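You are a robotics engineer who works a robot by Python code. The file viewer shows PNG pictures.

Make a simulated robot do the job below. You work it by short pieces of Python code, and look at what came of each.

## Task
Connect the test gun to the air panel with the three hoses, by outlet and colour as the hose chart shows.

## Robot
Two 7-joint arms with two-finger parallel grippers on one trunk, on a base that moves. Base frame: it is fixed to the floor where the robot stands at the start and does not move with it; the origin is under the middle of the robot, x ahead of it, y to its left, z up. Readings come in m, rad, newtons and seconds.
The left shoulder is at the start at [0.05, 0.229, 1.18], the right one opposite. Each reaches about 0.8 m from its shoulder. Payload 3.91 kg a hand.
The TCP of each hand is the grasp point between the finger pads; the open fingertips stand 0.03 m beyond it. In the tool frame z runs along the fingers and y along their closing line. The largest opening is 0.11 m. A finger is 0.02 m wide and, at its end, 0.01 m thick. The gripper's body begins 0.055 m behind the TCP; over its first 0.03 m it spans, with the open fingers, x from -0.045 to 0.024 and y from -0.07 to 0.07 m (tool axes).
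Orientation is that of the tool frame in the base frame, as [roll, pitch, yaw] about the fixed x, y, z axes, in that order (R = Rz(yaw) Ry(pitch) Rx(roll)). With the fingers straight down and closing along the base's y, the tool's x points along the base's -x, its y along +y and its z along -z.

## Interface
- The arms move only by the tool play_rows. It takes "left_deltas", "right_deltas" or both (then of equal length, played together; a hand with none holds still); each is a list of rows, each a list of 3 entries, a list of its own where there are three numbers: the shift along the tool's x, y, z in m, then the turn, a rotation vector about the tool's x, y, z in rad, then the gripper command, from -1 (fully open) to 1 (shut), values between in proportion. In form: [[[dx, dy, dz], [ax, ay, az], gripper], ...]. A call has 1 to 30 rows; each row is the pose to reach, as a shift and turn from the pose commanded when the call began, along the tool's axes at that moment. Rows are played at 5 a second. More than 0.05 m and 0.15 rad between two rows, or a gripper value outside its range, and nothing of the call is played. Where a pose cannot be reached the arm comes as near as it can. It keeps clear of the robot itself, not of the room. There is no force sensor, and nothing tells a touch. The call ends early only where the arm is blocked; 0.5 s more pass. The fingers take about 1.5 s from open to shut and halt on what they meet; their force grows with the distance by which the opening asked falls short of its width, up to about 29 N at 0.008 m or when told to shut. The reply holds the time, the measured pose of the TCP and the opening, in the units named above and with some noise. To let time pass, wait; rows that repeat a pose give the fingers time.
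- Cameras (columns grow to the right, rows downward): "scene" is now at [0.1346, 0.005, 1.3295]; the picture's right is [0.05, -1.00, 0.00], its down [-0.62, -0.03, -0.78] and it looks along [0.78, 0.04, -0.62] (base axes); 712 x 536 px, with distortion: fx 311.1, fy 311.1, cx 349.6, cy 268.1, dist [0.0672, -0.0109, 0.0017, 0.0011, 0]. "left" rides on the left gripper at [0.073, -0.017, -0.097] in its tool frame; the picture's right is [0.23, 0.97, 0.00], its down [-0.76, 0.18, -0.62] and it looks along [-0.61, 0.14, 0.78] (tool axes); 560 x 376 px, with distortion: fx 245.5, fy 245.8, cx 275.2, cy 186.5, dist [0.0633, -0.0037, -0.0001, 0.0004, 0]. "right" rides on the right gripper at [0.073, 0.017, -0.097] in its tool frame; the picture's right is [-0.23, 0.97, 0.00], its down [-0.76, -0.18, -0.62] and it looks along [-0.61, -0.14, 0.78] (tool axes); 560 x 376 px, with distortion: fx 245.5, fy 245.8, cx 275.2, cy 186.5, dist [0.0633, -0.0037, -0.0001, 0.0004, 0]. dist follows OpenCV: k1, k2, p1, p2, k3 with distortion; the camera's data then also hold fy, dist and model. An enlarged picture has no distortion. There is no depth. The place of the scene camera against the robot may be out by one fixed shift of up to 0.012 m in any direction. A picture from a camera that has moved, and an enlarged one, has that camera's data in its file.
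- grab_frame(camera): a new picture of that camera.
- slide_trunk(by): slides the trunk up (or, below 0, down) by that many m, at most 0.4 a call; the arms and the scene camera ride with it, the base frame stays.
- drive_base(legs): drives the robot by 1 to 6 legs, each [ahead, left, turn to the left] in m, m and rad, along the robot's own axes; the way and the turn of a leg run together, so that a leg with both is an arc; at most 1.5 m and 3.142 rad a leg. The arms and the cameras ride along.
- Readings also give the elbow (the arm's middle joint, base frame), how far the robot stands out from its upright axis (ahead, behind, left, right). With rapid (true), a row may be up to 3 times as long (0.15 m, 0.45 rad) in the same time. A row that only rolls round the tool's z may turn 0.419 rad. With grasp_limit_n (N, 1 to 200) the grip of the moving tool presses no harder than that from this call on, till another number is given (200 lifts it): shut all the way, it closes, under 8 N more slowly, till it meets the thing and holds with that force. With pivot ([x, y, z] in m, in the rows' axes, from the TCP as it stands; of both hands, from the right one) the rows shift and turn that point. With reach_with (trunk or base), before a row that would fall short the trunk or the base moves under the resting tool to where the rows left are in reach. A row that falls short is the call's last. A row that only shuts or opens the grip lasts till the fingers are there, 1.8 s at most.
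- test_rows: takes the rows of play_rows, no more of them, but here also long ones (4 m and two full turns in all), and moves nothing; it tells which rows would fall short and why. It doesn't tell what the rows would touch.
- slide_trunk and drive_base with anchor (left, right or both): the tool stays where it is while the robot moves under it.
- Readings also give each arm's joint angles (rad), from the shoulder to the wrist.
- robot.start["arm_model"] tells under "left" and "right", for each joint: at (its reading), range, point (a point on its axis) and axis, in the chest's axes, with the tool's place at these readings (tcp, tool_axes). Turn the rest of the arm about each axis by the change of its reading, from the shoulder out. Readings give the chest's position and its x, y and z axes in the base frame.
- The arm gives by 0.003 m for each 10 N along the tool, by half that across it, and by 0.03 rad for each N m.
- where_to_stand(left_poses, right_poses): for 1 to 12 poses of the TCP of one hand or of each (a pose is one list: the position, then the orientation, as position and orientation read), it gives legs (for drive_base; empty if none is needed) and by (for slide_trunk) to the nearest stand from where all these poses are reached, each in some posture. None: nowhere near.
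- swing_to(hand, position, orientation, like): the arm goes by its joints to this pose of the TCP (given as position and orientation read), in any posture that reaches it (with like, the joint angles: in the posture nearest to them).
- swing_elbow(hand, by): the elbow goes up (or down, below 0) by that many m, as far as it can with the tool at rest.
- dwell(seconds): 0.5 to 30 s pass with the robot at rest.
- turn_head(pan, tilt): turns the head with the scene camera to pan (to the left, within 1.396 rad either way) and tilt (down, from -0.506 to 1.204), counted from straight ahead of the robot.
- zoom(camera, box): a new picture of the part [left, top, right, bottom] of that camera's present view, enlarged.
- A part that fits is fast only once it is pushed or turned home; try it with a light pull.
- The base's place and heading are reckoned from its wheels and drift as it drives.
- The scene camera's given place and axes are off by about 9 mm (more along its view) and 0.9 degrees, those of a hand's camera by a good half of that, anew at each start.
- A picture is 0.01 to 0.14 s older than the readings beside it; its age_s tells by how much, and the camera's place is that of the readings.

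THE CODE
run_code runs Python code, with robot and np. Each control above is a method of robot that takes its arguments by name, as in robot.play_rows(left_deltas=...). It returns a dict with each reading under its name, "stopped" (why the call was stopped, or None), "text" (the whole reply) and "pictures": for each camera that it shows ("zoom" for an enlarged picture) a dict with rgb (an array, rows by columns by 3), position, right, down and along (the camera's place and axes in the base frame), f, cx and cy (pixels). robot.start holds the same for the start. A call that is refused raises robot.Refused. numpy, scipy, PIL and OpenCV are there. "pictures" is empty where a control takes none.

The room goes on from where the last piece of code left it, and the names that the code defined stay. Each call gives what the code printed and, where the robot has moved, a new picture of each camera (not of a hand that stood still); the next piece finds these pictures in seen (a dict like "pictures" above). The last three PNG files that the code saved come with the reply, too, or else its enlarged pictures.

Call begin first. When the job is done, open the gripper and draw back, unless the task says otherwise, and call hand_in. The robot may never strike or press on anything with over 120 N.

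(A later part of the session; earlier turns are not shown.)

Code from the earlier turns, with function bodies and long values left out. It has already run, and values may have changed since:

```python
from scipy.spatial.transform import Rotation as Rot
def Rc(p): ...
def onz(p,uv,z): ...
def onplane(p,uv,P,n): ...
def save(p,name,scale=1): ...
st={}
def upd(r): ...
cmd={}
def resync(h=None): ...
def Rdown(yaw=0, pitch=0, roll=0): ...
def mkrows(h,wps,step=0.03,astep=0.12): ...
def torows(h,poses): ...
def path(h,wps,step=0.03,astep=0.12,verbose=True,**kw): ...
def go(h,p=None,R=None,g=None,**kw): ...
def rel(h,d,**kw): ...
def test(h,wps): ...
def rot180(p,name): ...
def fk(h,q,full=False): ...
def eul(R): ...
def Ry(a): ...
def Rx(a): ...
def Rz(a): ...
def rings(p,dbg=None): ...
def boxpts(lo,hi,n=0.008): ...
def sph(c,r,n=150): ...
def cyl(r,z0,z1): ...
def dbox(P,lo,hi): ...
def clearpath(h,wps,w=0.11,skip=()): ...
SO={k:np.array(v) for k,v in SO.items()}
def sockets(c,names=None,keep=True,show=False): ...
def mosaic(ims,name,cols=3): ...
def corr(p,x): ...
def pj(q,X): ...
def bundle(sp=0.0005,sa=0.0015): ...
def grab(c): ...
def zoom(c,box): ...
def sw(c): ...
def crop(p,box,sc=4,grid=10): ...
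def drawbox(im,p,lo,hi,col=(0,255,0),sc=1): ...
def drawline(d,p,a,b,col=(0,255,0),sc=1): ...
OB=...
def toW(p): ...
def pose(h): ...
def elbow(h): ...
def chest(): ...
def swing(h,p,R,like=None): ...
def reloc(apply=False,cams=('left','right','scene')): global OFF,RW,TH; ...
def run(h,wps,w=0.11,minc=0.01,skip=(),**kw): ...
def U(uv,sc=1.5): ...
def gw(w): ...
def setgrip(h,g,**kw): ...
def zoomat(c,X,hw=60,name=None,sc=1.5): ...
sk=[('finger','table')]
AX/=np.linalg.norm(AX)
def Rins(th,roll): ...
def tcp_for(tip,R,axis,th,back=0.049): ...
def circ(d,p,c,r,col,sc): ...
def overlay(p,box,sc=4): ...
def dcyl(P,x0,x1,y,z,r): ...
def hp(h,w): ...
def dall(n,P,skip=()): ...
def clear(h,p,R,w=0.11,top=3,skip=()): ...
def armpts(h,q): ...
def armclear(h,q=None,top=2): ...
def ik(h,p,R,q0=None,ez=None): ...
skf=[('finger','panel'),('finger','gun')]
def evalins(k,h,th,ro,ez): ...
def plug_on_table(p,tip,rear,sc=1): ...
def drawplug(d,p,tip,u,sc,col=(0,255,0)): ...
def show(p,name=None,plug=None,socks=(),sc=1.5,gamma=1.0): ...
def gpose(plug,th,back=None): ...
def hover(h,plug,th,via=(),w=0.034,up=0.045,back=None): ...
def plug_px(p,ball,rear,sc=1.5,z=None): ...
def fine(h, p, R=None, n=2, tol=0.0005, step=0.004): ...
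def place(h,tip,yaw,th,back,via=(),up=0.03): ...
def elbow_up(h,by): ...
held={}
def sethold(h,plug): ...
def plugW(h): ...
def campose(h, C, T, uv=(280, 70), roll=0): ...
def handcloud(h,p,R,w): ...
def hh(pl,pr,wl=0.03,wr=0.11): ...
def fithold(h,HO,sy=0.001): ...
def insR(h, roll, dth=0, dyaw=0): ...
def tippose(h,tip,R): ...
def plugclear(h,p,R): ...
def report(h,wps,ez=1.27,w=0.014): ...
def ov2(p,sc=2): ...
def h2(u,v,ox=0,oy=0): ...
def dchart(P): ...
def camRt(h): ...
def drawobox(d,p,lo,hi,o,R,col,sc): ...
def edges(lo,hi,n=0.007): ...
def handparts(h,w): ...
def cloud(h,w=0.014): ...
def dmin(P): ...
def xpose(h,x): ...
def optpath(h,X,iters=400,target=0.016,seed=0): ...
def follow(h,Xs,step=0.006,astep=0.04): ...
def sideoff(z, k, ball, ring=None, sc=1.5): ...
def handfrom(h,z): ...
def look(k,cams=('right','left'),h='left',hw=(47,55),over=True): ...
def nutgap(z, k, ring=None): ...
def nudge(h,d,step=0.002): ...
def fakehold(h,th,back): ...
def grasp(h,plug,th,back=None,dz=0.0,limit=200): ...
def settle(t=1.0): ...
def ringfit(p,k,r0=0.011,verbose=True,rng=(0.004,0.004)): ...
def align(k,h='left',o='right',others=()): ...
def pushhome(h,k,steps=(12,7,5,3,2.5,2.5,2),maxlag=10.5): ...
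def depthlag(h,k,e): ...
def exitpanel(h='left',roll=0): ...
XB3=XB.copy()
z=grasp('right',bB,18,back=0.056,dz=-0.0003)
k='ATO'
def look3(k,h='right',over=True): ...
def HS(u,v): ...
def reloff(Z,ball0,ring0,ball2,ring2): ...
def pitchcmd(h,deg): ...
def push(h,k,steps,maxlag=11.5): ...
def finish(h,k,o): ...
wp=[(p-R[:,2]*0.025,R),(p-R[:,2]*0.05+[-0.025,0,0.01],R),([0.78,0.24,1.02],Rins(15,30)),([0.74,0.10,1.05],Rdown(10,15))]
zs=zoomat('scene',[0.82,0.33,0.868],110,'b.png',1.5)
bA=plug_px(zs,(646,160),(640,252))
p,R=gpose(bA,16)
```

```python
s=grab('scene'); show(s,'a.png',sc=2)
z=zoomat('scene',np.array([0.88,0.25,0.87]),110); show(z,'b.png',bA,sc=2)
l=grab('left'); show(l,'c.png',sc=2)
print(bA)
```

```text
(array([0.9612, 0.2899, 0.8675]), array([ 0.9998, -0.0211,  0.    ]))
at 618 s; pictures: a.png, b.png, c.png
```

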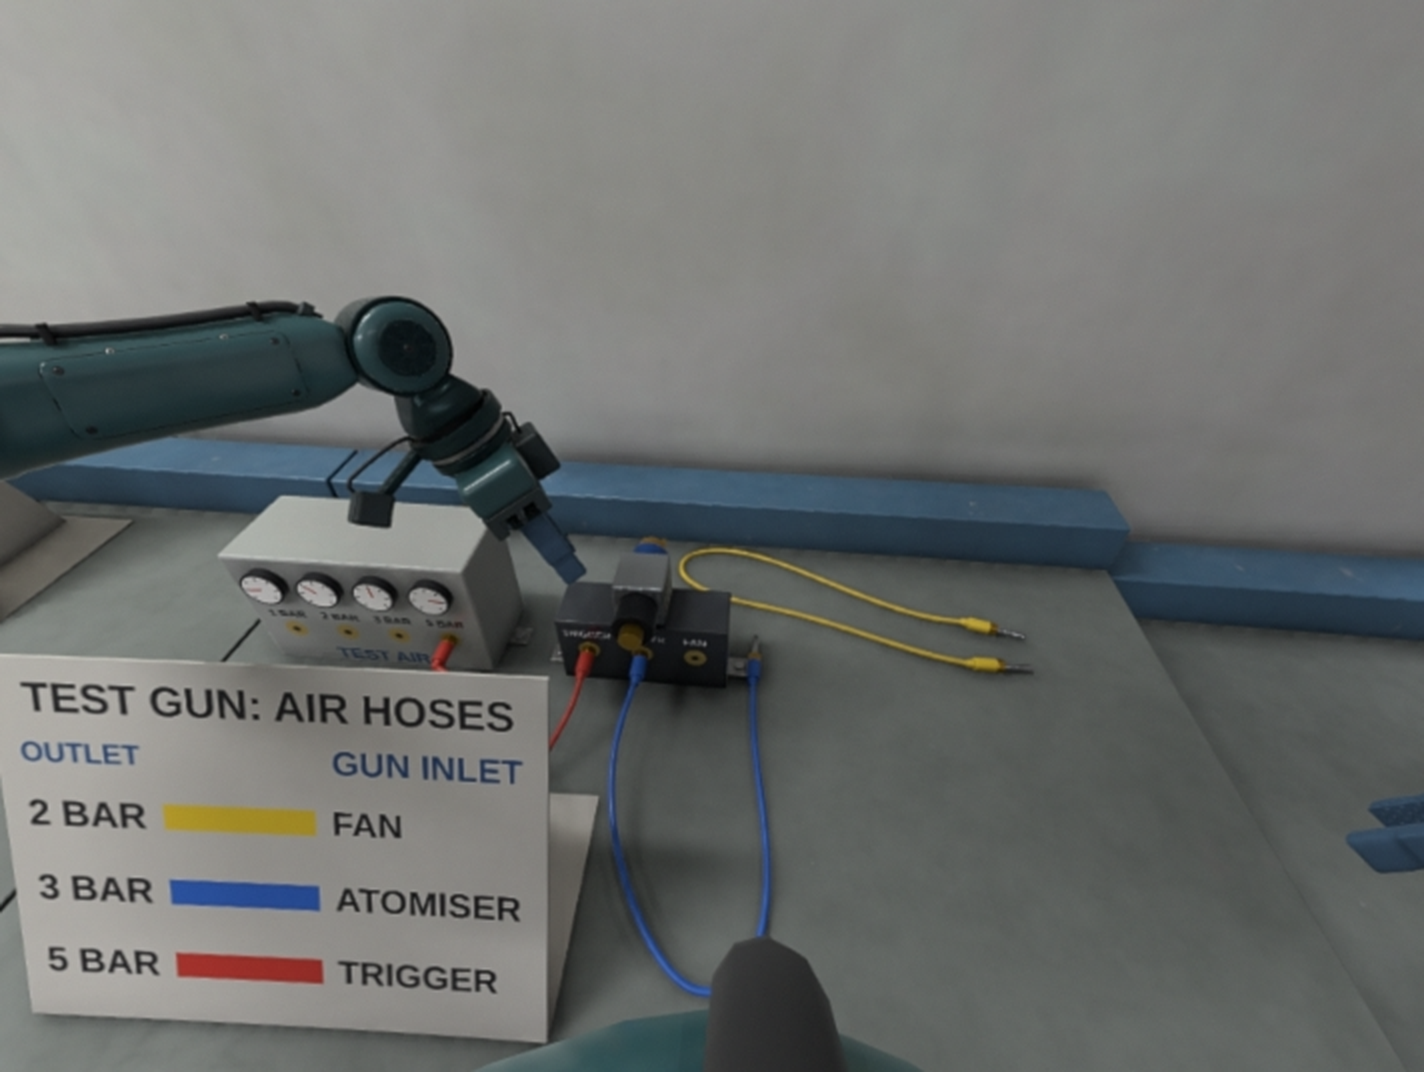

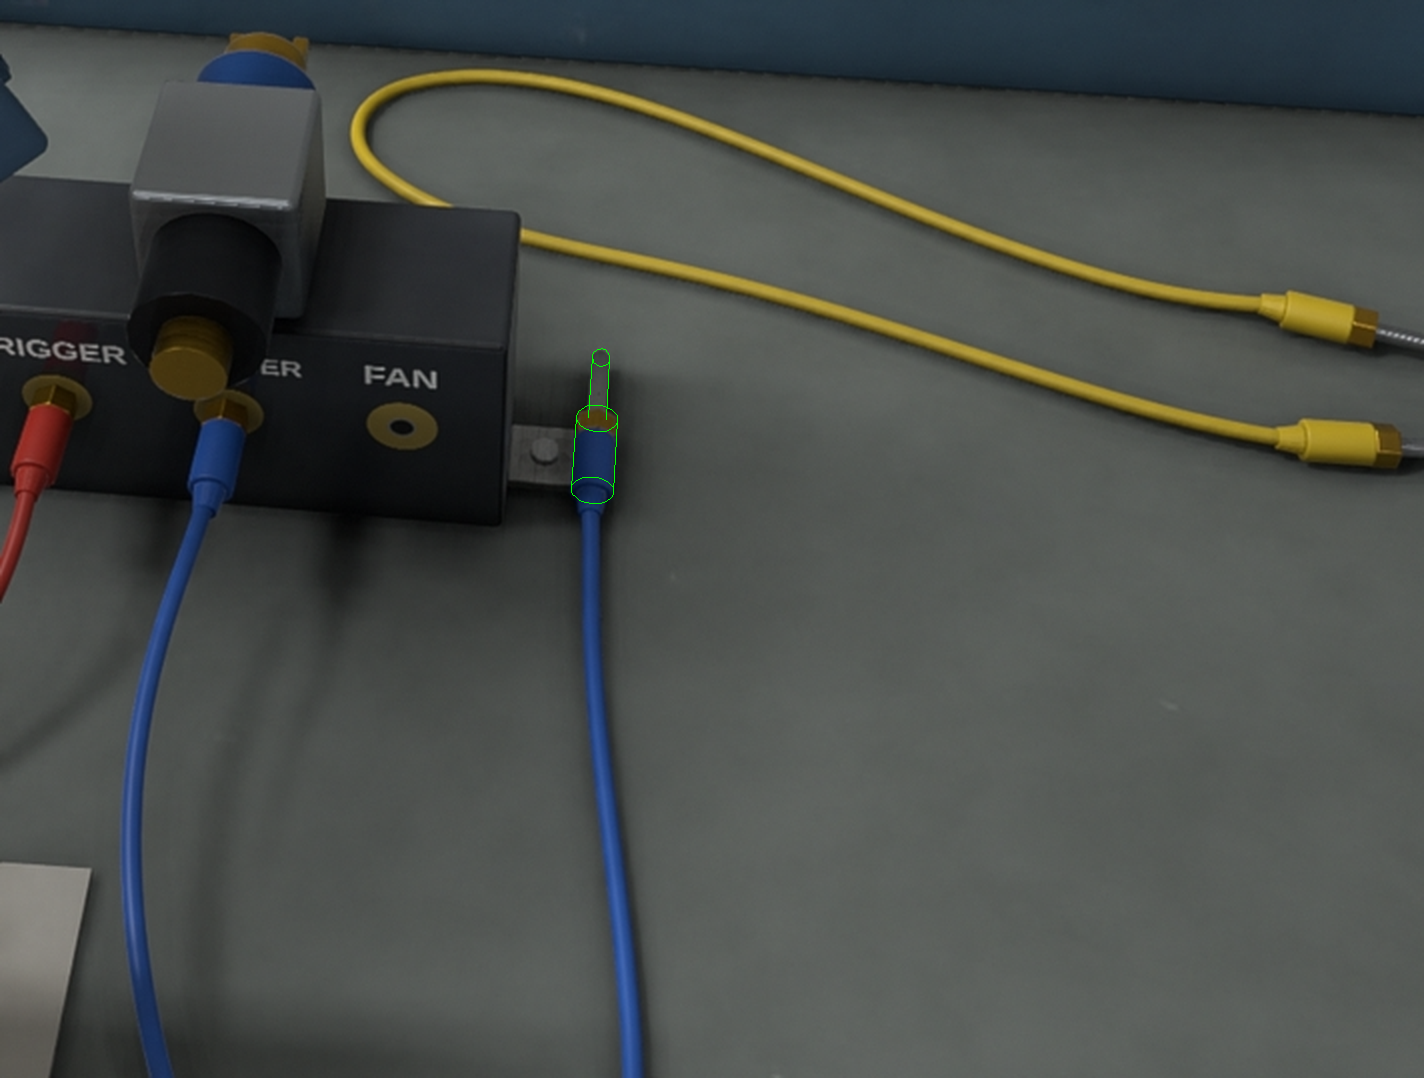

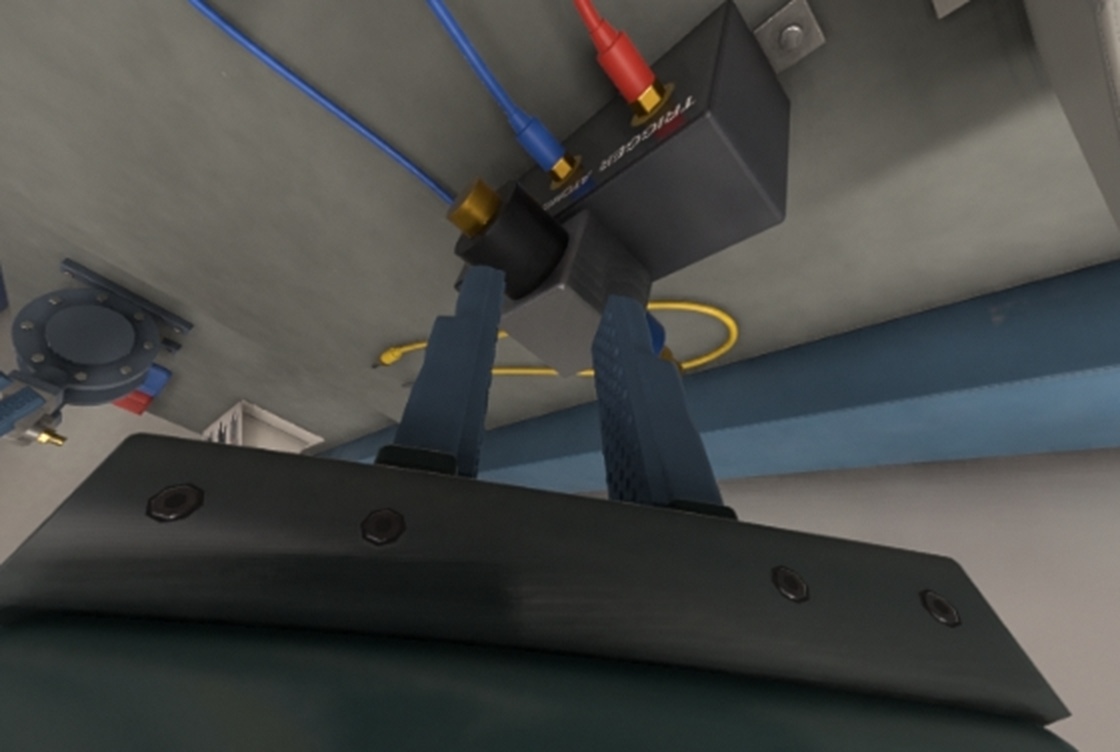

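```python
print(OB.keys(), sk, skf, OB['gun'] if 'gun' in OB else None)
def rollpose(plug,th,back,roll,w,h='left',zmin=0.8618):
    p,R=gpose(plug,th,back); Q=Rot.from_rotvec(plug[1]*np.radians(roll)).as_matrix()
    c=plug[0]; p=c+Q@(p-c); R=Q@R
    P=np.vstack([v for k,v in hp(h,w).items()])@R.T+p
    dz=zmin-P[:,2].min(); p=p-R[:,2]*dz/abs(R[2,2])
    return p,R,dz
print({k:v.shape for k,v in hp('left',0.02).items()})
for th in (10,16,22):
  for roll in (0,4,6,8,10,12):
    p,R,dz=rollpose(bA,th,0.056,roll,0.02)
    q,e,el=ik('left',p,R,ez=1.27)
    print(th,roll,'lift %.4f'%dz,clear('left',p,R,0.02,3,sk),armclear('left',q,1),'e%.1f'%e)
```

```text
dict_keys(['table', 'panel', 'gun', 'head', 'rail', 'wall', 'foot', 'rear']) [('finger', 'table')] [('finger', 'panel'), ('finger', 'gun')] ([0.8865, 0.32, 0.86], [0.94, 0.495, 0.946])
{'finger': (144, 3), 'body': (232, 3), 'box': (44, 3), 'cam': (72, 3), 'wrist': (192, 3)}
10 0 lift 0.0003 [(0.0012, 'body', 'gun'), (0.0015, 'finger', 'gun'), (0.0145, 'box', 'gun')] [(0.0865, 'fore', 'chart')] e0.0
10 4 lift 0.0017 [(0.0029, 'finger', 'gun'), (0.0063, 'body', 'gun'), (0.0209, 'box', 'gun')] [(0.0906, 'fore', 'chart')] e0.0
10 6 lift 0.0024 [(0.0037, 'finger', 'gun'), (0.0091, 'body', 'gun'), (0.0241, 'box', 'gun')] [(0.0935, 'fore', 'chart')] e0.0
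10 8 lift 0.0030 [(0.0045, 'finger', 'gun'), (0.0118, 'body', 'gun'), (0.0274, 'box', 'gun')] [(0.0945, 'elb', 'chart')] e0.0
10 10 lift 0.0037 [(0.0054, 'finger', 'gun'), (0.0144, 'body', 'gun'), (0.0307, 'box', 'gun')] [(0.0938, 'elb', 'chart')] e0.0
10 12 lift 0.0043 [(0.0064, 'finger', 'gun'), (0.017, 'body', 'gun'), (0.034, 'box', 'gun')] [(0.0929, 'elb', 'chart')] e0.0
16 0 lift 0.0003 [(0.0016, 'finger', 'gun'), (0.0024, 'body', 'gun'), (0.0153, 'box', 'gun')] [(0.0775, 'fore', 'chart')] e0.0
16 4 lift 0.0017 [(0.0028, 'finger', 'gun'), (0.007, 'body', 'gun'), (0.0216, 'box', 'gun')] [(0.0812, 'fore', 'chart')] e0.0
16 6 lift 0.0024 [(0.0035, 'finger', 'gun'), (0.0097, 'body', 'gun'), (0.0249, 'box', 'gun')] [(0.0836, 'fore', 'chart')] e0.0
16 8 lift 0.0030 [(0.0043, 'finger', 'gun'), (0.0124, 'body', 'gun'), (0.0281, 'box', 'gun')] [(0.0864, 'fore', 'chart')] e0.0
16 10 lift 0.0037 [(0.0052, 'finger', 'gun'), (0.0151, 'body', 'gun'), (0.0314, 'box', 'gun')] [(0.0899, 'fore', 'chart')] e0.0
16 12 lift 0.0043 [(0.0062, 'finger', 'gun'), (0.0176, 'body', 'gun'), (0.0348, 'box', 'gun')] [(0.0924, 'elb', 'chart')] e0.0
22 0 lift 0.0003 [(0.0016, 'finger', 'gun'), (0.0037, 'body', 'gun'), (0.0154, 'box', 'gun')] [(0.0671, 'fore', 'chart')] e0.0
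22 4 lift 0.0017 [(0.0027, 'finger', 'gun'), (0.0085, 'body', 'gun'), (0.0217, 'box', 'gun')] [(0.0718, 'fore', 'chart')] e0.0
22 6 lift 0.0024 [(0.0034, 'finger', 'gun'), (0.0112, 'body', 'gun'), (0.0249, 'box', 'gun')] [(0.0742, 'fore', 'chart')] e0.0
22 8 lift 0.0030 [(0.0042, 'finger', 'gun'), (0.0139, 'body', 'gun'), (0.0282, 'box', 'gun')] [(0.0771, 'fore', 'chart')] e0.0
22 10 lift 0.0037 [(0.005, 'finger', 'gun'), (0.0165, 'body', 'gun'), (0.0315, 'box', 'gun')] [(0.0803, 'fore', 'chart')] e0.0
22 12 lift 0.0043 [(0.006, 'finger', 'gun'), (0.019, 'body', 'gun'), (0.0348, 'box', 'gun')] [(0.0839, 'fore', 'chart')] e0.0
at 618 s; pictures: none, as the robot has not moved
```

```python
print(onz(z,U((591,560),2),0.866),onz(z,U((592,640),2),0.865))
fake=(bA[0]-bA[1]*0.032,bA[1])
p,R=gpose(fake,16,0.058); print(p,clear('left',p,R,0.026,3,sk))
wps=[(np.array([0.85,0.38,1.07]),Rdown(0,5)),(p+[0,0,0.10],R),(p+[0,0,0.04],R)]
report('left',wps,w=0.026)
setgrip('left',gw(0.026))
run('left',wps,w=0.026); settle(0.7)
z=zoomat('left',bA[0]-bA[1]*0.06,110); show(z,'a.png',bA); print(armclear('left'),st['left_joint angles'])
```

```text
[0.875  0.2906 0.866 ] [0.8465 0.2893 0.865 ]
[0.8639 0.2919 0.8931] [(0.0069, 'finger', 'gun'), (0.0147, 'body', 'gun'), (0.018, 'box', 'gun')]
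[0.85 0.38 1.07] [(0.0451, 'finger', 'barrel'), (0.0527, 'finger', 'head')] (0.0362, 'plug', 'head') [(0.1113, 'elb', 'chart')] e0.0
[0.864 0.292 0.993] [(0.0633, 'body', 'head'), (0.0643, 'body', 'barrel')] (0.036, 'plug', 'gun') [(0.1015, 'fore', 'chart')] e0.0
[0.864 0.292 0.933] [(0.0275, 'body', 'barrel'), (0.032, 'body', 'head')] (0.0286, 'plug', 'gun') [(0.0755, 'fore', 'chart')] e0.0
left width 0.0257
clear ((0.0069, 'finger', 'gun'), 29) every row is in reach
Traceback (most recent call last):
  File "code127", line 7, in <module>
    run('left',wps,w=0.026); settle(0.7)
    ~~~^^^^^^^^^^^^^^^^^^^^
  File "code34", line 6, in run
    if c[0][0]<minc or 'every row' not in t: raise RuntimeError('not run')
                                             ^^^^^^^^^^^^^^^^^^^^^^^^^^^^^
RuntimeError: not run
at 619 s; pictures: scene, left
```

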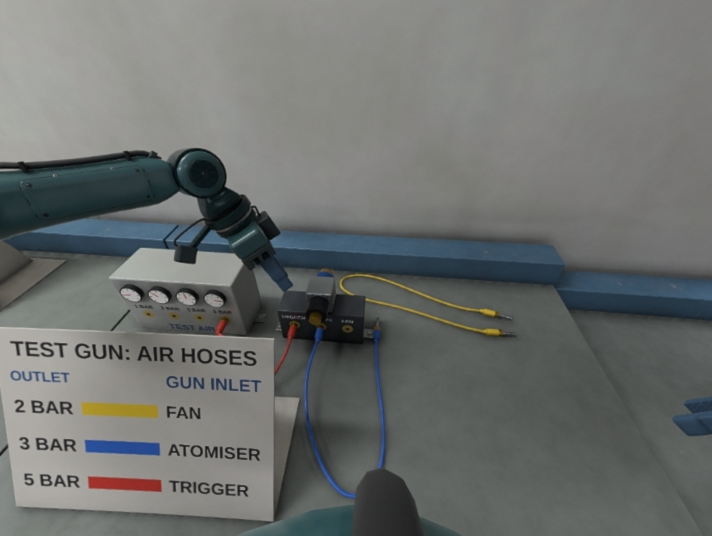

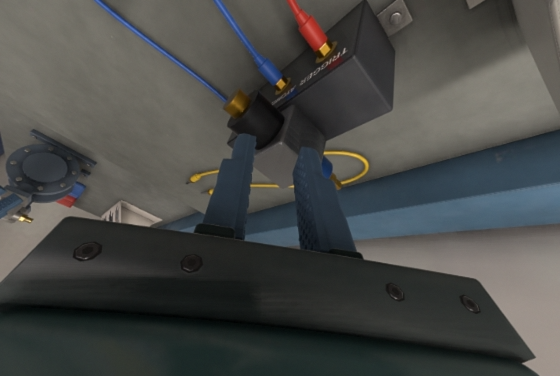

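```python
fake=(bA[0]-bA[1]*0.040+[0,-0.001,0],bA[1])
p,R=gpose(fake,16,0.058); print(p,clear('left',p,R,0.026,3,sk))
wps=[(np.array([0.85,0.38,1.07]),Rdown(0,5)),(p+[0,0,0.10],R),(p+[0,0,0.04],R)]
run('left',wps,w=0.026); settle(0.7)
z=zoomat('left',bA[0]-bA[1]*0.06,110); show(z,'a.png',bA); print(armclear('left'),st['left_joint angles'])
```

```text
[0.8559 0.2911 0.8931] [(0.0137, 'finger', 'gun'), (0.0204, 'box', 'gun'), (0.0222, 'body', 'gun')]
clear ((0.0137, 'finger', 'gun'), 29) every row is in reach
left at [0.8564 0.2905 0.9323] err [ 0.0005 -0.0006 -0.0008] aerr 0.004 w 0.0257 t 622.8
[(0.0606, 'fore', 'chart'), (0.0727, 'elb', 'chart')] [1.534, 0.138, -2.004, 1.461, 1.279, -1.075, 1.449]
at 623 s; pictures: scene, left, a.png
```

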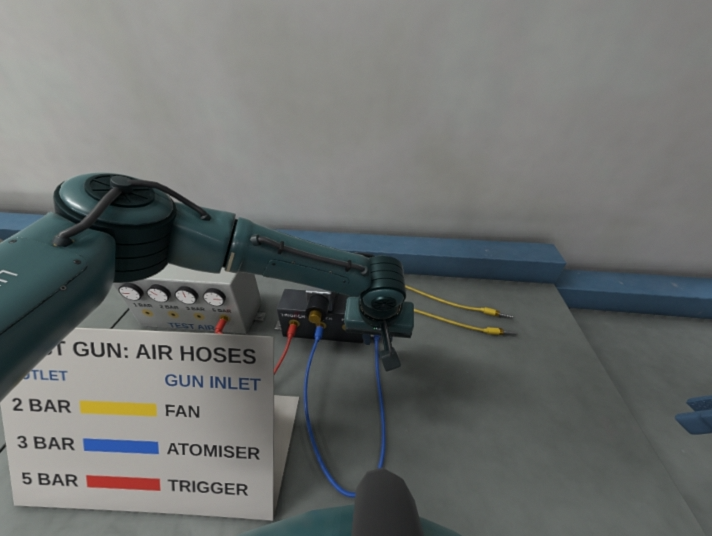

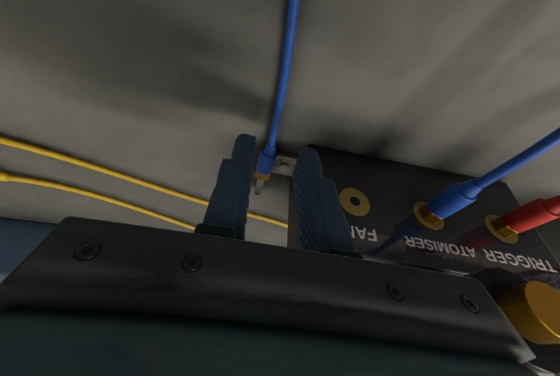

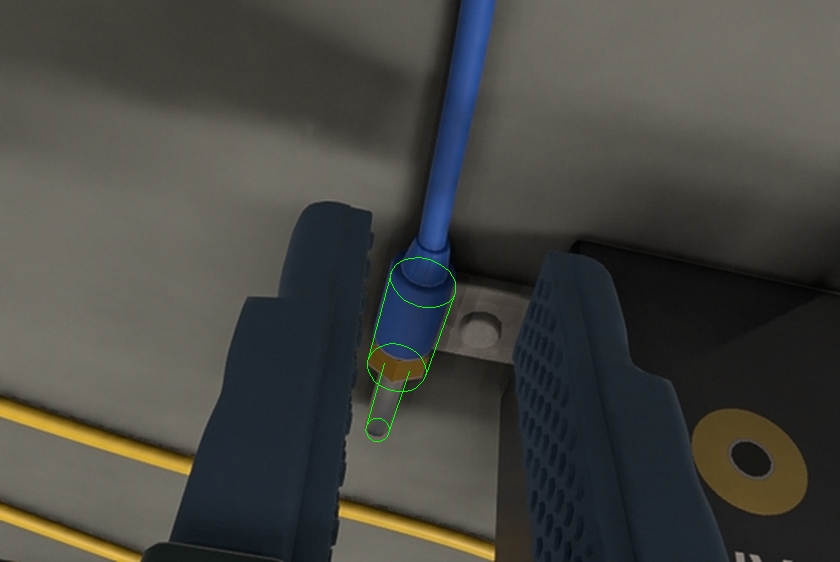

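```python
print(elbow('left'))
upd(robot.swing_elbow(hand='left',by=0.03)); print(elbow('left'),armclear('left'))
path('left',[(p+[0,0,0.012],R)],step=0.012); settle(0.4); print(armclear('left'))
go('left',p+[0,0,0.0005],R,step=0.004); settle(0.5); print(pose('left')[0],armclear('left'))
go('left',p+[0.006,-0.045,0.0005],R,step=0.006); settle(0.7); print(pose('left')[0],armclear('left'))
z=zoomat('left',pose('left')[0]+[0.04,0.01,-0.025],110); show(z,'a.png',gamma=0.7)
```

```text
[0.7238 0.5532 1.2432]
[0.7209 0.5343 1.2744] [(0.0741, 'fore', 'chart'), (0.095, 'elb', 'chart')]
left at [0.8581 0.2915 0.9037] err [ 0.0022  0.0004 -0.0014] aerr 0.004 w 0.0257 t 625.3
[(0.0558, 'fore', 'chart'), (0.0734, 'elb', 'chart')]
left at [0.8578 0.292  0.8923] err [ 0.0018  0.0009 -0.0013] aerr 0.004 w 0.0257 t 626.8
[0.8577 0.2919 0.8924] [(0.0489, 'fore', 'chart'), (0.0648, 'elb', 'chart')]
left at [0.8625 0.2456 0.891 ] err [ 0.0006 -0.0005 -0.0026] aerr 0.006 w 0.0257 t 629.2
[0.8627 0.2458 0.8909] [(0.0548, 'fore', 'chart'), (0.0554, 'elb', 'chart')]
at 630 s; pictures: scene, left, a.png
```

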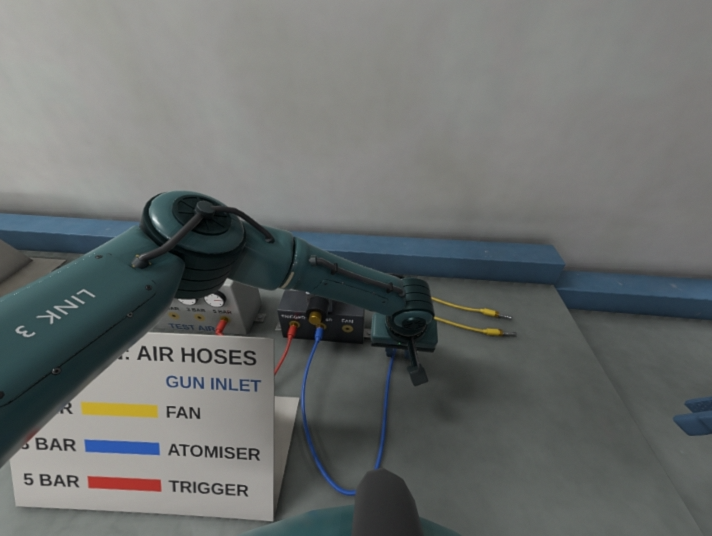

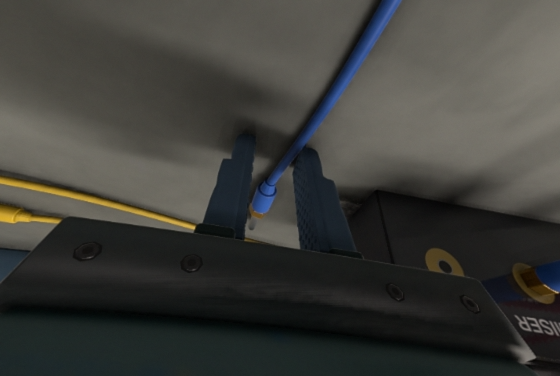

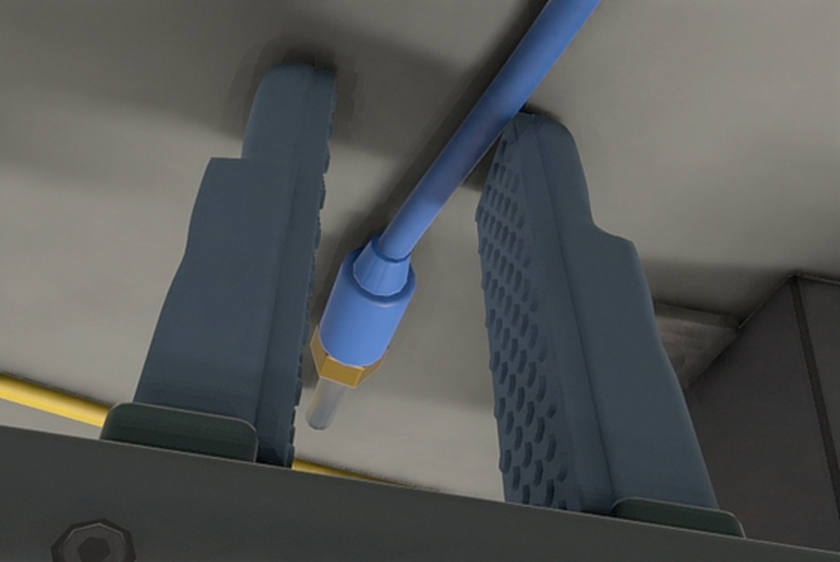

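```python
bA=plug_px(z,(318,420),(377,276)); show(z,'a.png',bA,gamma=0.7)
p,R=gpose(bA,16,0.058); print(p,clear('left',p,R,0.026,3,sk),cmd['left'][0],pose('left')[0])
```

```text
tip [0.9623 0.2441 0.8675] len 0.0597 (0.057) yaw -2.8
[0.897  0.2472 0.8931] [(0.0024, 'body', 'gun'), (0.0422, 'finger', 'gun'), (0.0553, 'box', 'gun')] [0.8619 0.2461 0.8936] [0.8627 0.2458 0.8909]
at 630 s; pictures: a.png
```

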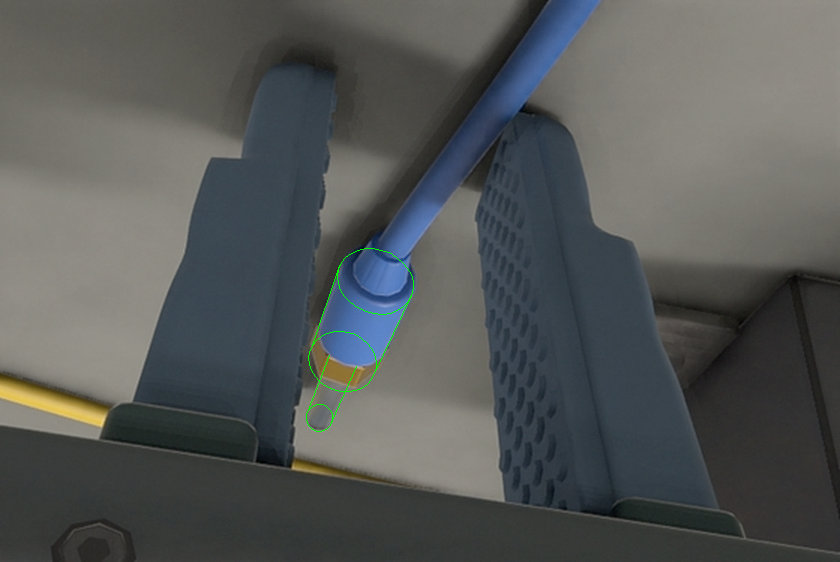

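```python
R=cmd['left'][1]
go('left',np.array([0.872,0.226,0.8950]),R,step=0.005); settle(0.7); print(pose('left')[0],armclear('left'))
z=zoomat('left',pose('left')[0]+[0.03,0.0,-0.025],90); show(z,'a.png',gamma=0.7)
```

```text
left at [0.8734 0.2249 0.8942] err [ 0.0014 -0.0011 -0.0008] aerr 0.005 w 0.0257 t 631.4
[0.8735 0.2252 0.8944] [(0.054, 'elb', 'chart'), (0.0569, 'fore', 'chart')]
at 632 s; pictures: scene, left, a.png
```

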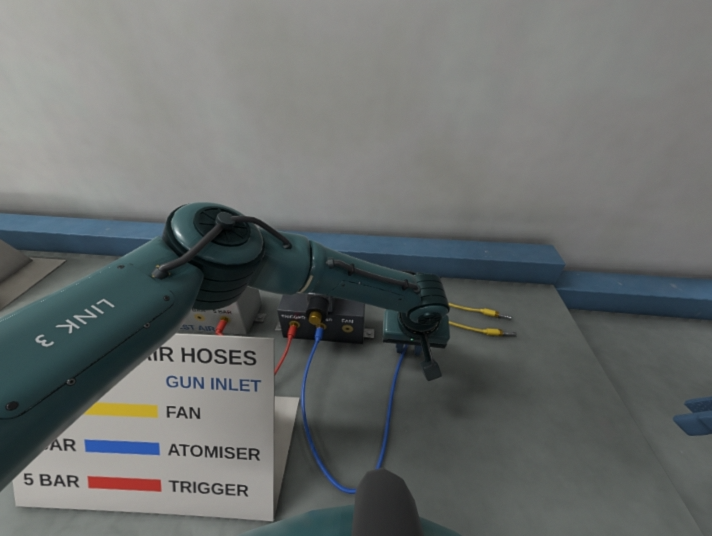

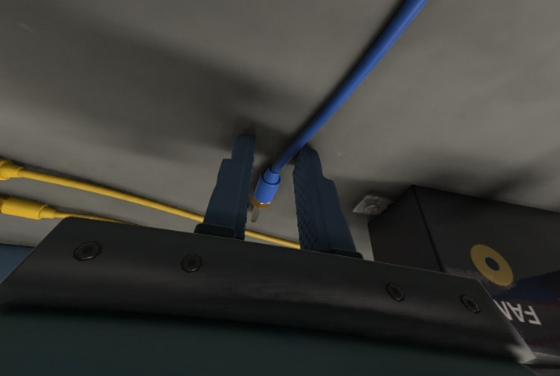

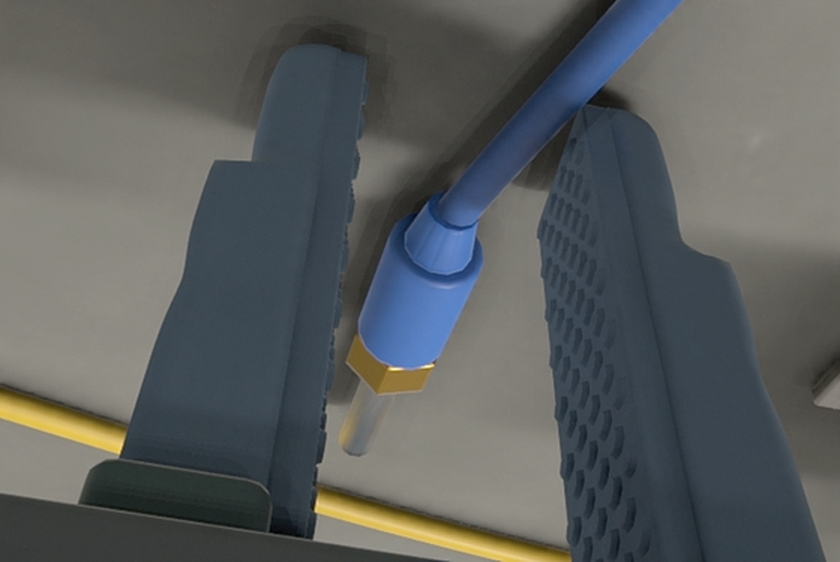

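```python
bA=plug_px(z,(354,441),(436,250)); 
p,R=gpose(bA,16,0.058); print(p,clear('left',p,R,0.026,3,sk))
go('left',p+[-0.001,0,0.001],R,step=0.004); settle(0.7); print(pose('left')[0],armclear('left'))
z=zoomat('left',bA[0]-bA[1]*0.035,90); show(z,'a.png',bA,gamma=0.7)
```

```text
tip [0.9578 0.2221 0.8675] len 0.0579 (0.057) yaw -3.5
[0.8926 0.2261 0.8931] [(0.0236, 'body', 'gun'), (0.0633, 'finger', 'gun'), (0.0762, 'box', 'gun')]
left at [0.8915 0.2251 0.8937] err [-0.0001 -0.0011 -0.0004] aerr 0.008 w 0.0257 t 633.4
[0.8933 0.2261 0.8927] [(0.0504, 'elb', 'chart'), (0.0549, 'fore', 'chart')]
at 634 s; pictures: scene, left, a.png
```

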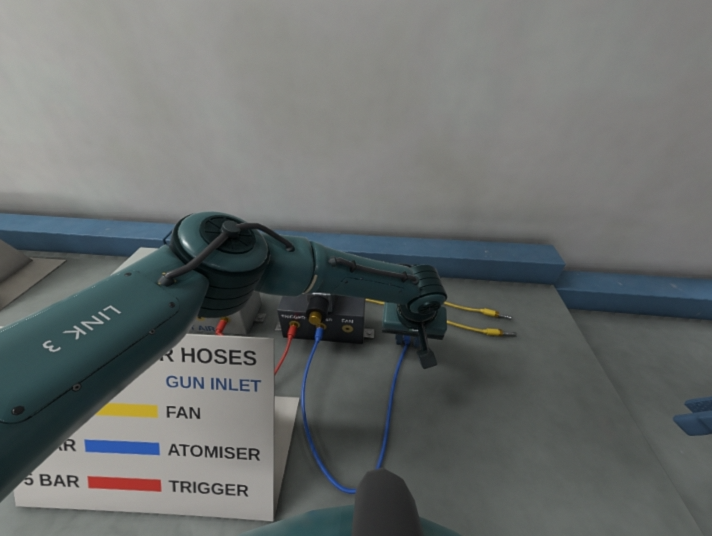

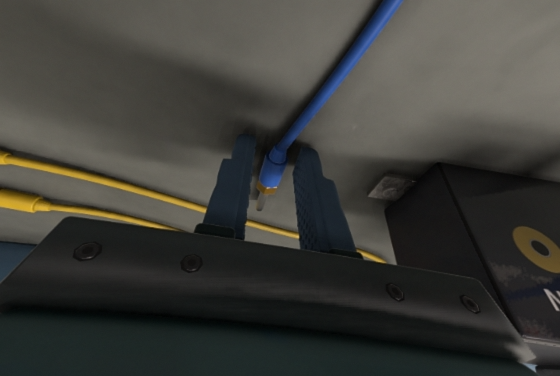

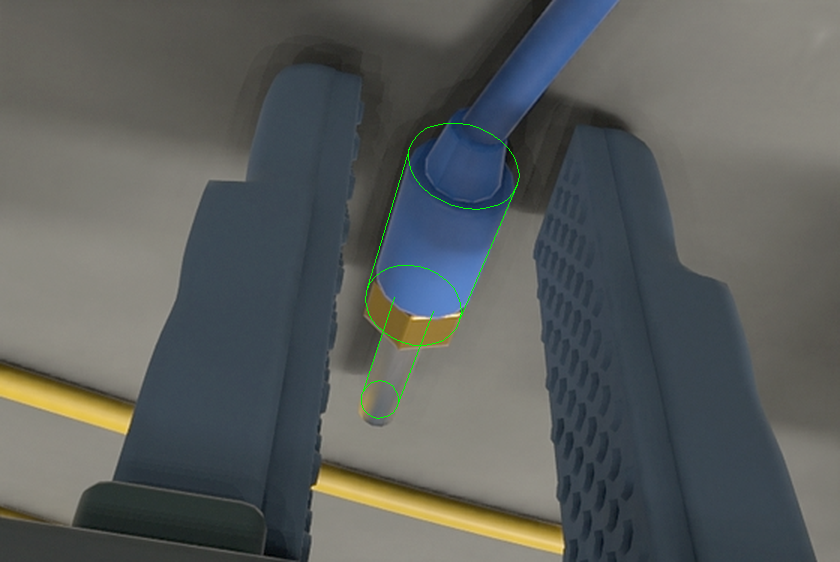

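```python
go('left',p+[0.0,0,0.0003],R,step=0.004); settle(0.6); print(pose('left')[0],p)
setgrip('left',1,grasp_limit_n=200)
print('old held',held['left'])
held['left']=(R.T@(bA[0]-p),R.T@bA[1]); print(held['left'])
z=zoomat('left',bA[0]-bA[1]*0.035,90); ph,Rh=handfrom('left',z); show(z,'a.png',(ph+Rh@held['left'][0],Rh@held['left'][1]),gamma=0.7)
print(XB3); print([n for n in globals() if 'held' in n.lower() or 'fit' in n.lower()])
```

```text
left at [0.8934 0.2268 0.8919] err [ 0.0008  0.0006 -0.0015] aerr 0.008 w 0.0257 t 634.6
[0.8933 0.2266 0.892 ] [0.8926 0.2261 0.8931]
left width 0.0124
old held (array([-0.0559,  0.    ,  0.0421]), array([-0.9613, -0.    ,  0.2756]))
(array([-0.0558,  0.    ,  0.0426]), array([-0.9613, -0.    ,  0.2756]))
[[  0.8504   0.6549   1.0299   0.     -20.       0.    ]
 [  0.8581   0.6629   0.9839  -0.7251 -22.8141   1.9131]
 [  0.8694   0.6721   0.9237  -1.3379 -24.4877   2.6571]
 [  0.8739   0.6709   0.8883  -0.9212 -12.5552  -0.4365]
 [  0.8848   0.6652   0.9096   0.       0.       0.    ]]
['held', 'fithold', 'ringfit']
at 637 s; pictures: scene, left, a.png
```

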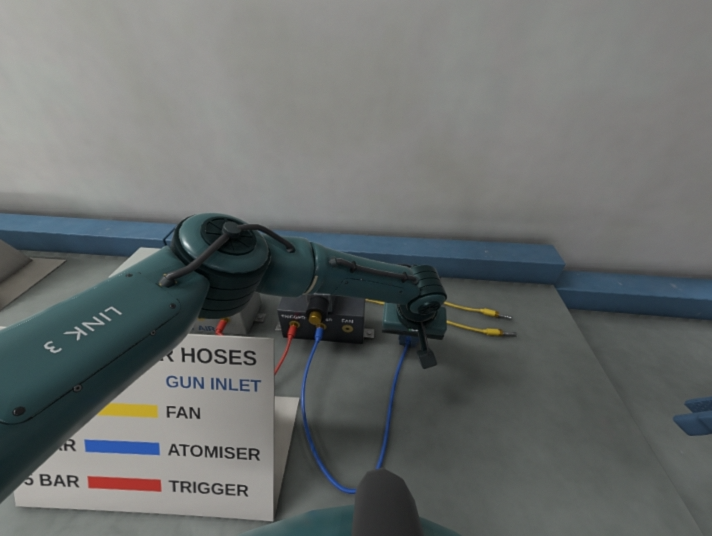

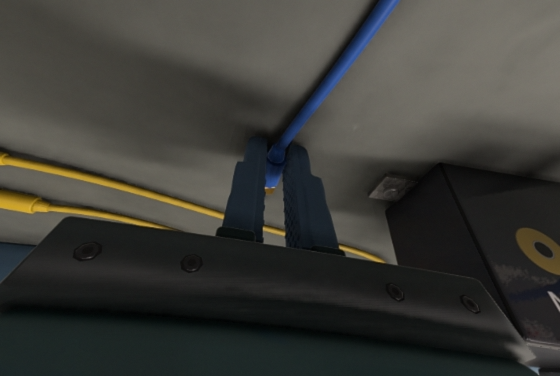

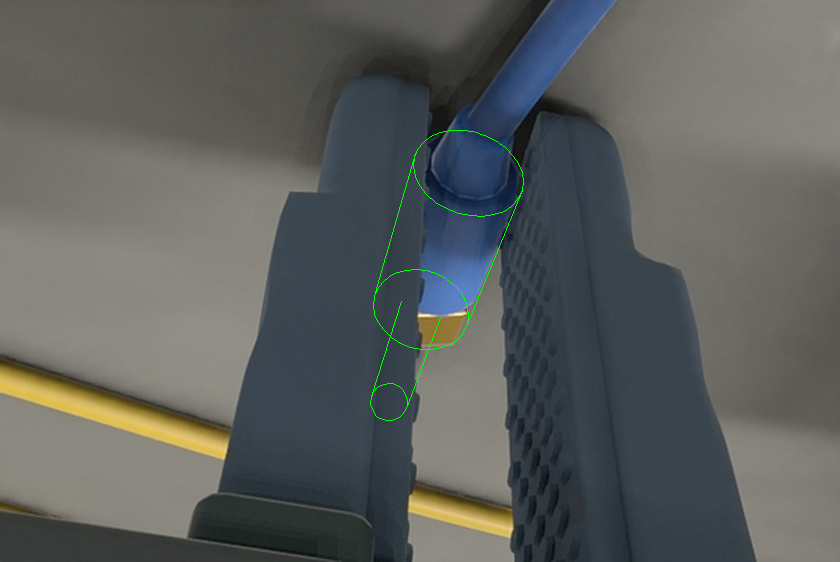

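```python
held['left']=(np.array([-0.0558,0,0.0420]),np.array([-0.9613,0,0.2756]))
X1=np.array([[0.955,0.222,0.90,0,0,-3],[0.90,0.24,0.97,0,-4,0],[0.84,0.30,1.01,0,-8,0],[0.838,0.42,1.03,0,-16,0],[0.84,0.52,1.03,0,-20,0]])
wps=[xpose('left',x) for x in X1]
report('left',wps+[xpose('left',x) for x in XB3])
print(clearpath('left',wps,0.014,sk))
run('left',wps[:3],w=0.014,skip=sk,step=0.012,astep=0.06); settle(0.6); print(armclear('left'),plugW('left'))
show(grab('scene'),'a.png',sc=1.5)
```

```text
[0.89  0.226 0.925] [(0.0324, 'finger', 'table'), (0.0402, 'body', 'gun')] (0.039, 'plug', 'table') [(0.0997, 'elb', 'chart')] e0.0
[0.837 0.24  0.999] [(0.1068, 'body', 'head'), (0.1071, 'finger', 'table')] (0.0836, 'plug', 'gun') [(0.1105, 'fore', 'chart')] e0.0
[0.779 0.3   1.044] [(0.0612, 'body', 'chart'), (0.104, 'finger', 'barrel')] (0.0836, 'plug', 'gun') [(0.1114, 'elb', 'chart')] e0.0
[0.782 0.42  1.072] [(0.0513, 'finger', 'chart'), (0.0514, 'body', 'chart')] (0.0445, 'plug', 'barrel') [(0.1154, 'elb', 'chart')] e0.0
[0.787 0.52  1.076] [(0.0586, 'finger', 'chart'), (0.0619, 'body', 'chart')] (0.0764, 'plug', 'panel') [(0.131, 'elb', 'chart')] e0.0
[0.798 0.655 1.076] [(0.072, 'finger', 'chart'), (0.0727, 'body', 'chart')] (0.0455, 'plug', 'gB3') [(0.1364, 'fore', 'chart')] e0.0
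[0.808 0.662 1.032] [(0.0432, 'cam', 'chart'), (0.0644, 'finger', 'gB3')] (0.0232, 'plug', 'gB3') [(0.1118, 'fore', 'chart')] e0.0
[0.82  0.671 0.974] [(0.0209, 'box', 'panel'), (0.0231, 'cam', 'chart')] (0.0219, 'plug', 'panel') [(0.0814, 'fore', 'chart')] e0.0
[0.816 0.672 0.927] [(0.0214, 'box', 'gB3'), (0.0235, 'box', 'gB2')] (0.0175, 'plug', 'panel') [(0.0392, 'fore', 'chart')] e0.0
[0.82  0.666 0.935] [(0.0161, 'cam', 'chart'), (0.027, 'ball', 'chart')] (0.0067, 'plug', 'panel') [(0.0109, 'wj', 'chart')] e0.0
((0.0262, 'body', 'gun'), 0)
clear ((0.0262, 'body', 'gun'), 0) every row is in reach
left at [0.7791 0.3002 1.0425] err [ 0.0002 -0.0003 -0.0013] aerr 0.004 w 0.0124 t 640.7
[(0.1451, 'fore', 'chart'), (0.1524, 'wj', 'chart')] (array([0.8403, 0.2997, 1.0084]), array([ 0.9903, -0.0067, -0.1388]))
at 641 s; pictures: scene, left, a.png
```

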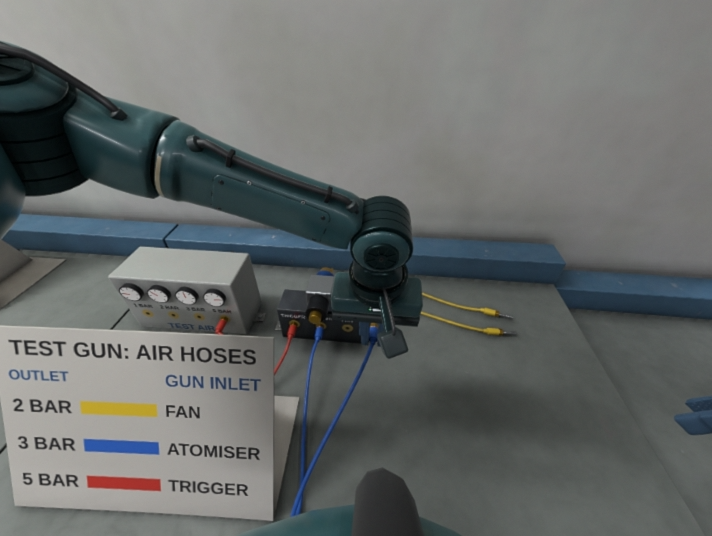

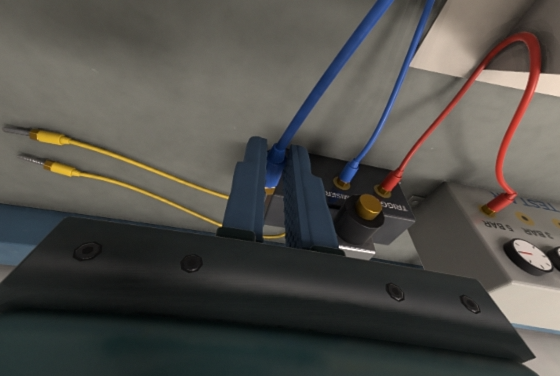

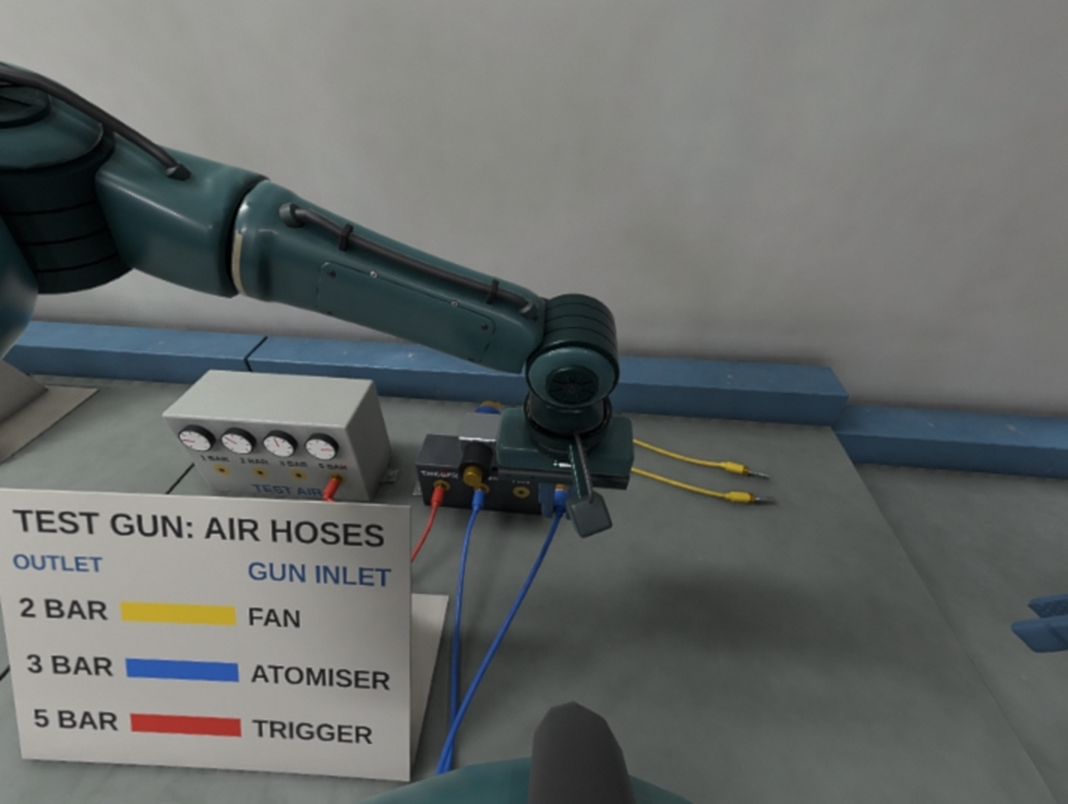

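```python
run('left',wps[3:4],w=0.014,skip=sk,step=0.010,astep=0.05); settle(0.6); s1=grab('scene')
run('left',wps[4:5],w=0.014,skip=sk,step=0.010,astep=0.05); settle(0.6); s2=grab('scene')
print(armclear('left'),plugW('left'))
mosaic([show(s1,sc=1.3),show(s2,sc=1.3)],'a.png',2)
```

```text
clear ((0.0365, 'body', 'chart'), 3) every row is in reach
left at [0.7824 0.42   1.0717] err [ 0.0002 -0.0005 -0.0003] aerr 0.004 w 0.0124 t 644.3
clear ((0.0519, 'finger', 'chart'), 0) every row is in reach
left at [0.7871 0.5211 1.0766] err [-0.0002  0.0007  0.0008] aerr 0.001 w 0.0124 t 647.5
[(0.1502, 'wj', 'chart'), (0.1607, 'fore', 'chart')] (array([0.84  , 0.5207, 1.0306]), array([ 0.9397, -0.0058, -0.3422]))
at 648 s; pictures: scene, left, a.png
```

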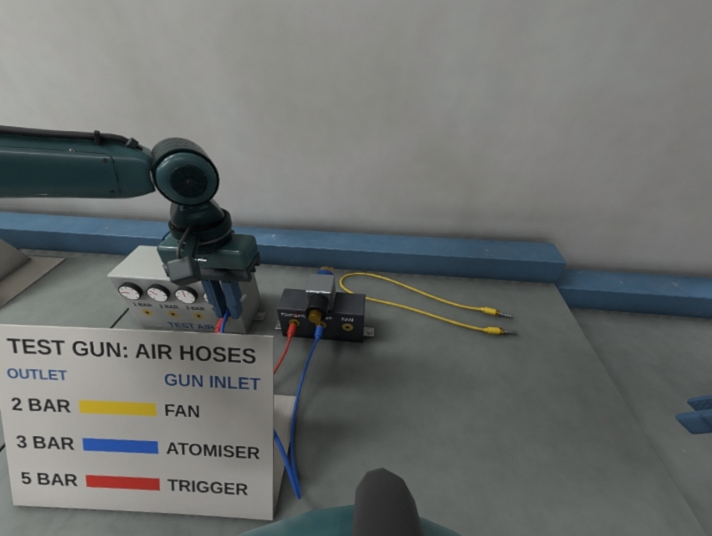

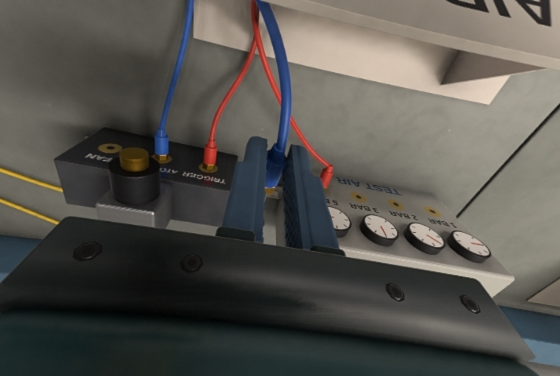

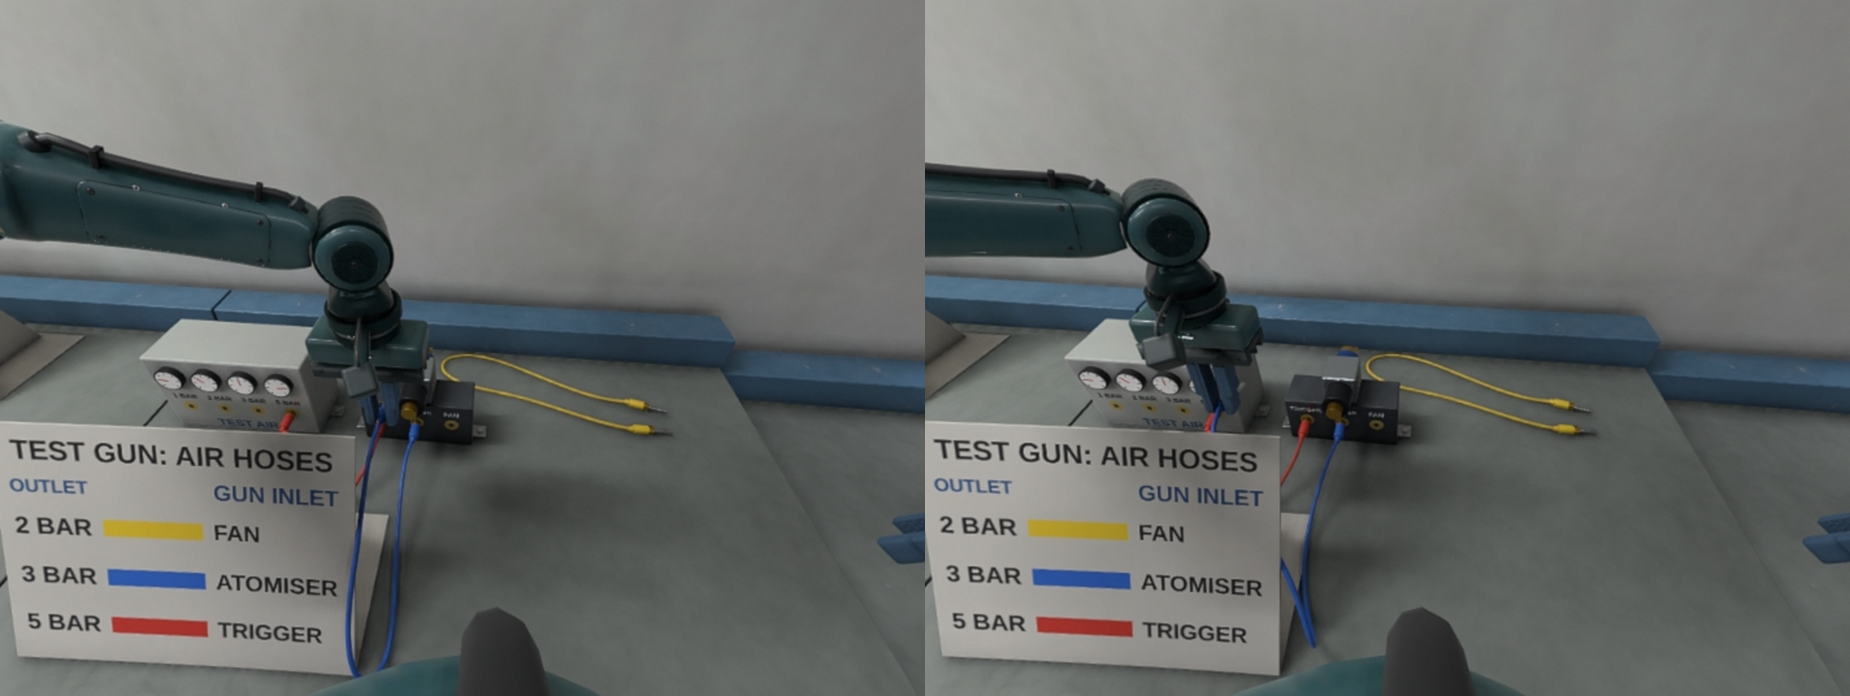

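```python
run('left',[xpose('left',XB3[0])],w=0.014,skip=sk,step=0.010,astep=0.05); settle(0.6)
print(armclear('left'),elbow('left'),st['left_joint angles'])
setgrip('right',gw(0.02))
pO,RO=campose('right',[0.805,0.21,0.96],SO['B3']-AX*0.02,uv=(280,70)); print(pO,clear('right',pO,RO,0.02))
run('right',[(np.array([0.78,0.1,1.02]),RO),(pO,RO)],w=0.02); settle(0.6)
show(grab('right'),'a.png',sc=2,gamma=0.8)
```

```text
clear ((0.0598, 'finger', 'chart'), 0) every row is in reach
left at [0.7998 0.6545 1.0733] err [ 0.0022 -0.0009 -0.0024] aerr 0.001 w 0.0124 t 651.4
[(0.1539, 'fore', 'chart'), (0.1579, 'wj', 'chart')] [0.551  0.7997 1.31  ] [1.988, 1.127, -2.098, 1.758, 1.758, -1.454, 0.564]
right width 0.0203
[0.8343 0.3232 0.9967] [(0.0389, 'finger', 'barrel'), (0.0431, 'finger', 'gun'), (0.0468, 'finger', 'nozzle')]
clear ((0.0389, 'finger', 'barrel'), 39) every row is in reach
right at [0.8322 0.3248 0.9983] err [-0.0021  0.0016  0.0016] aerr 0.004 w 0.0203 t 657.2
at 658 s; pictures: scene, right, left, a.png
```

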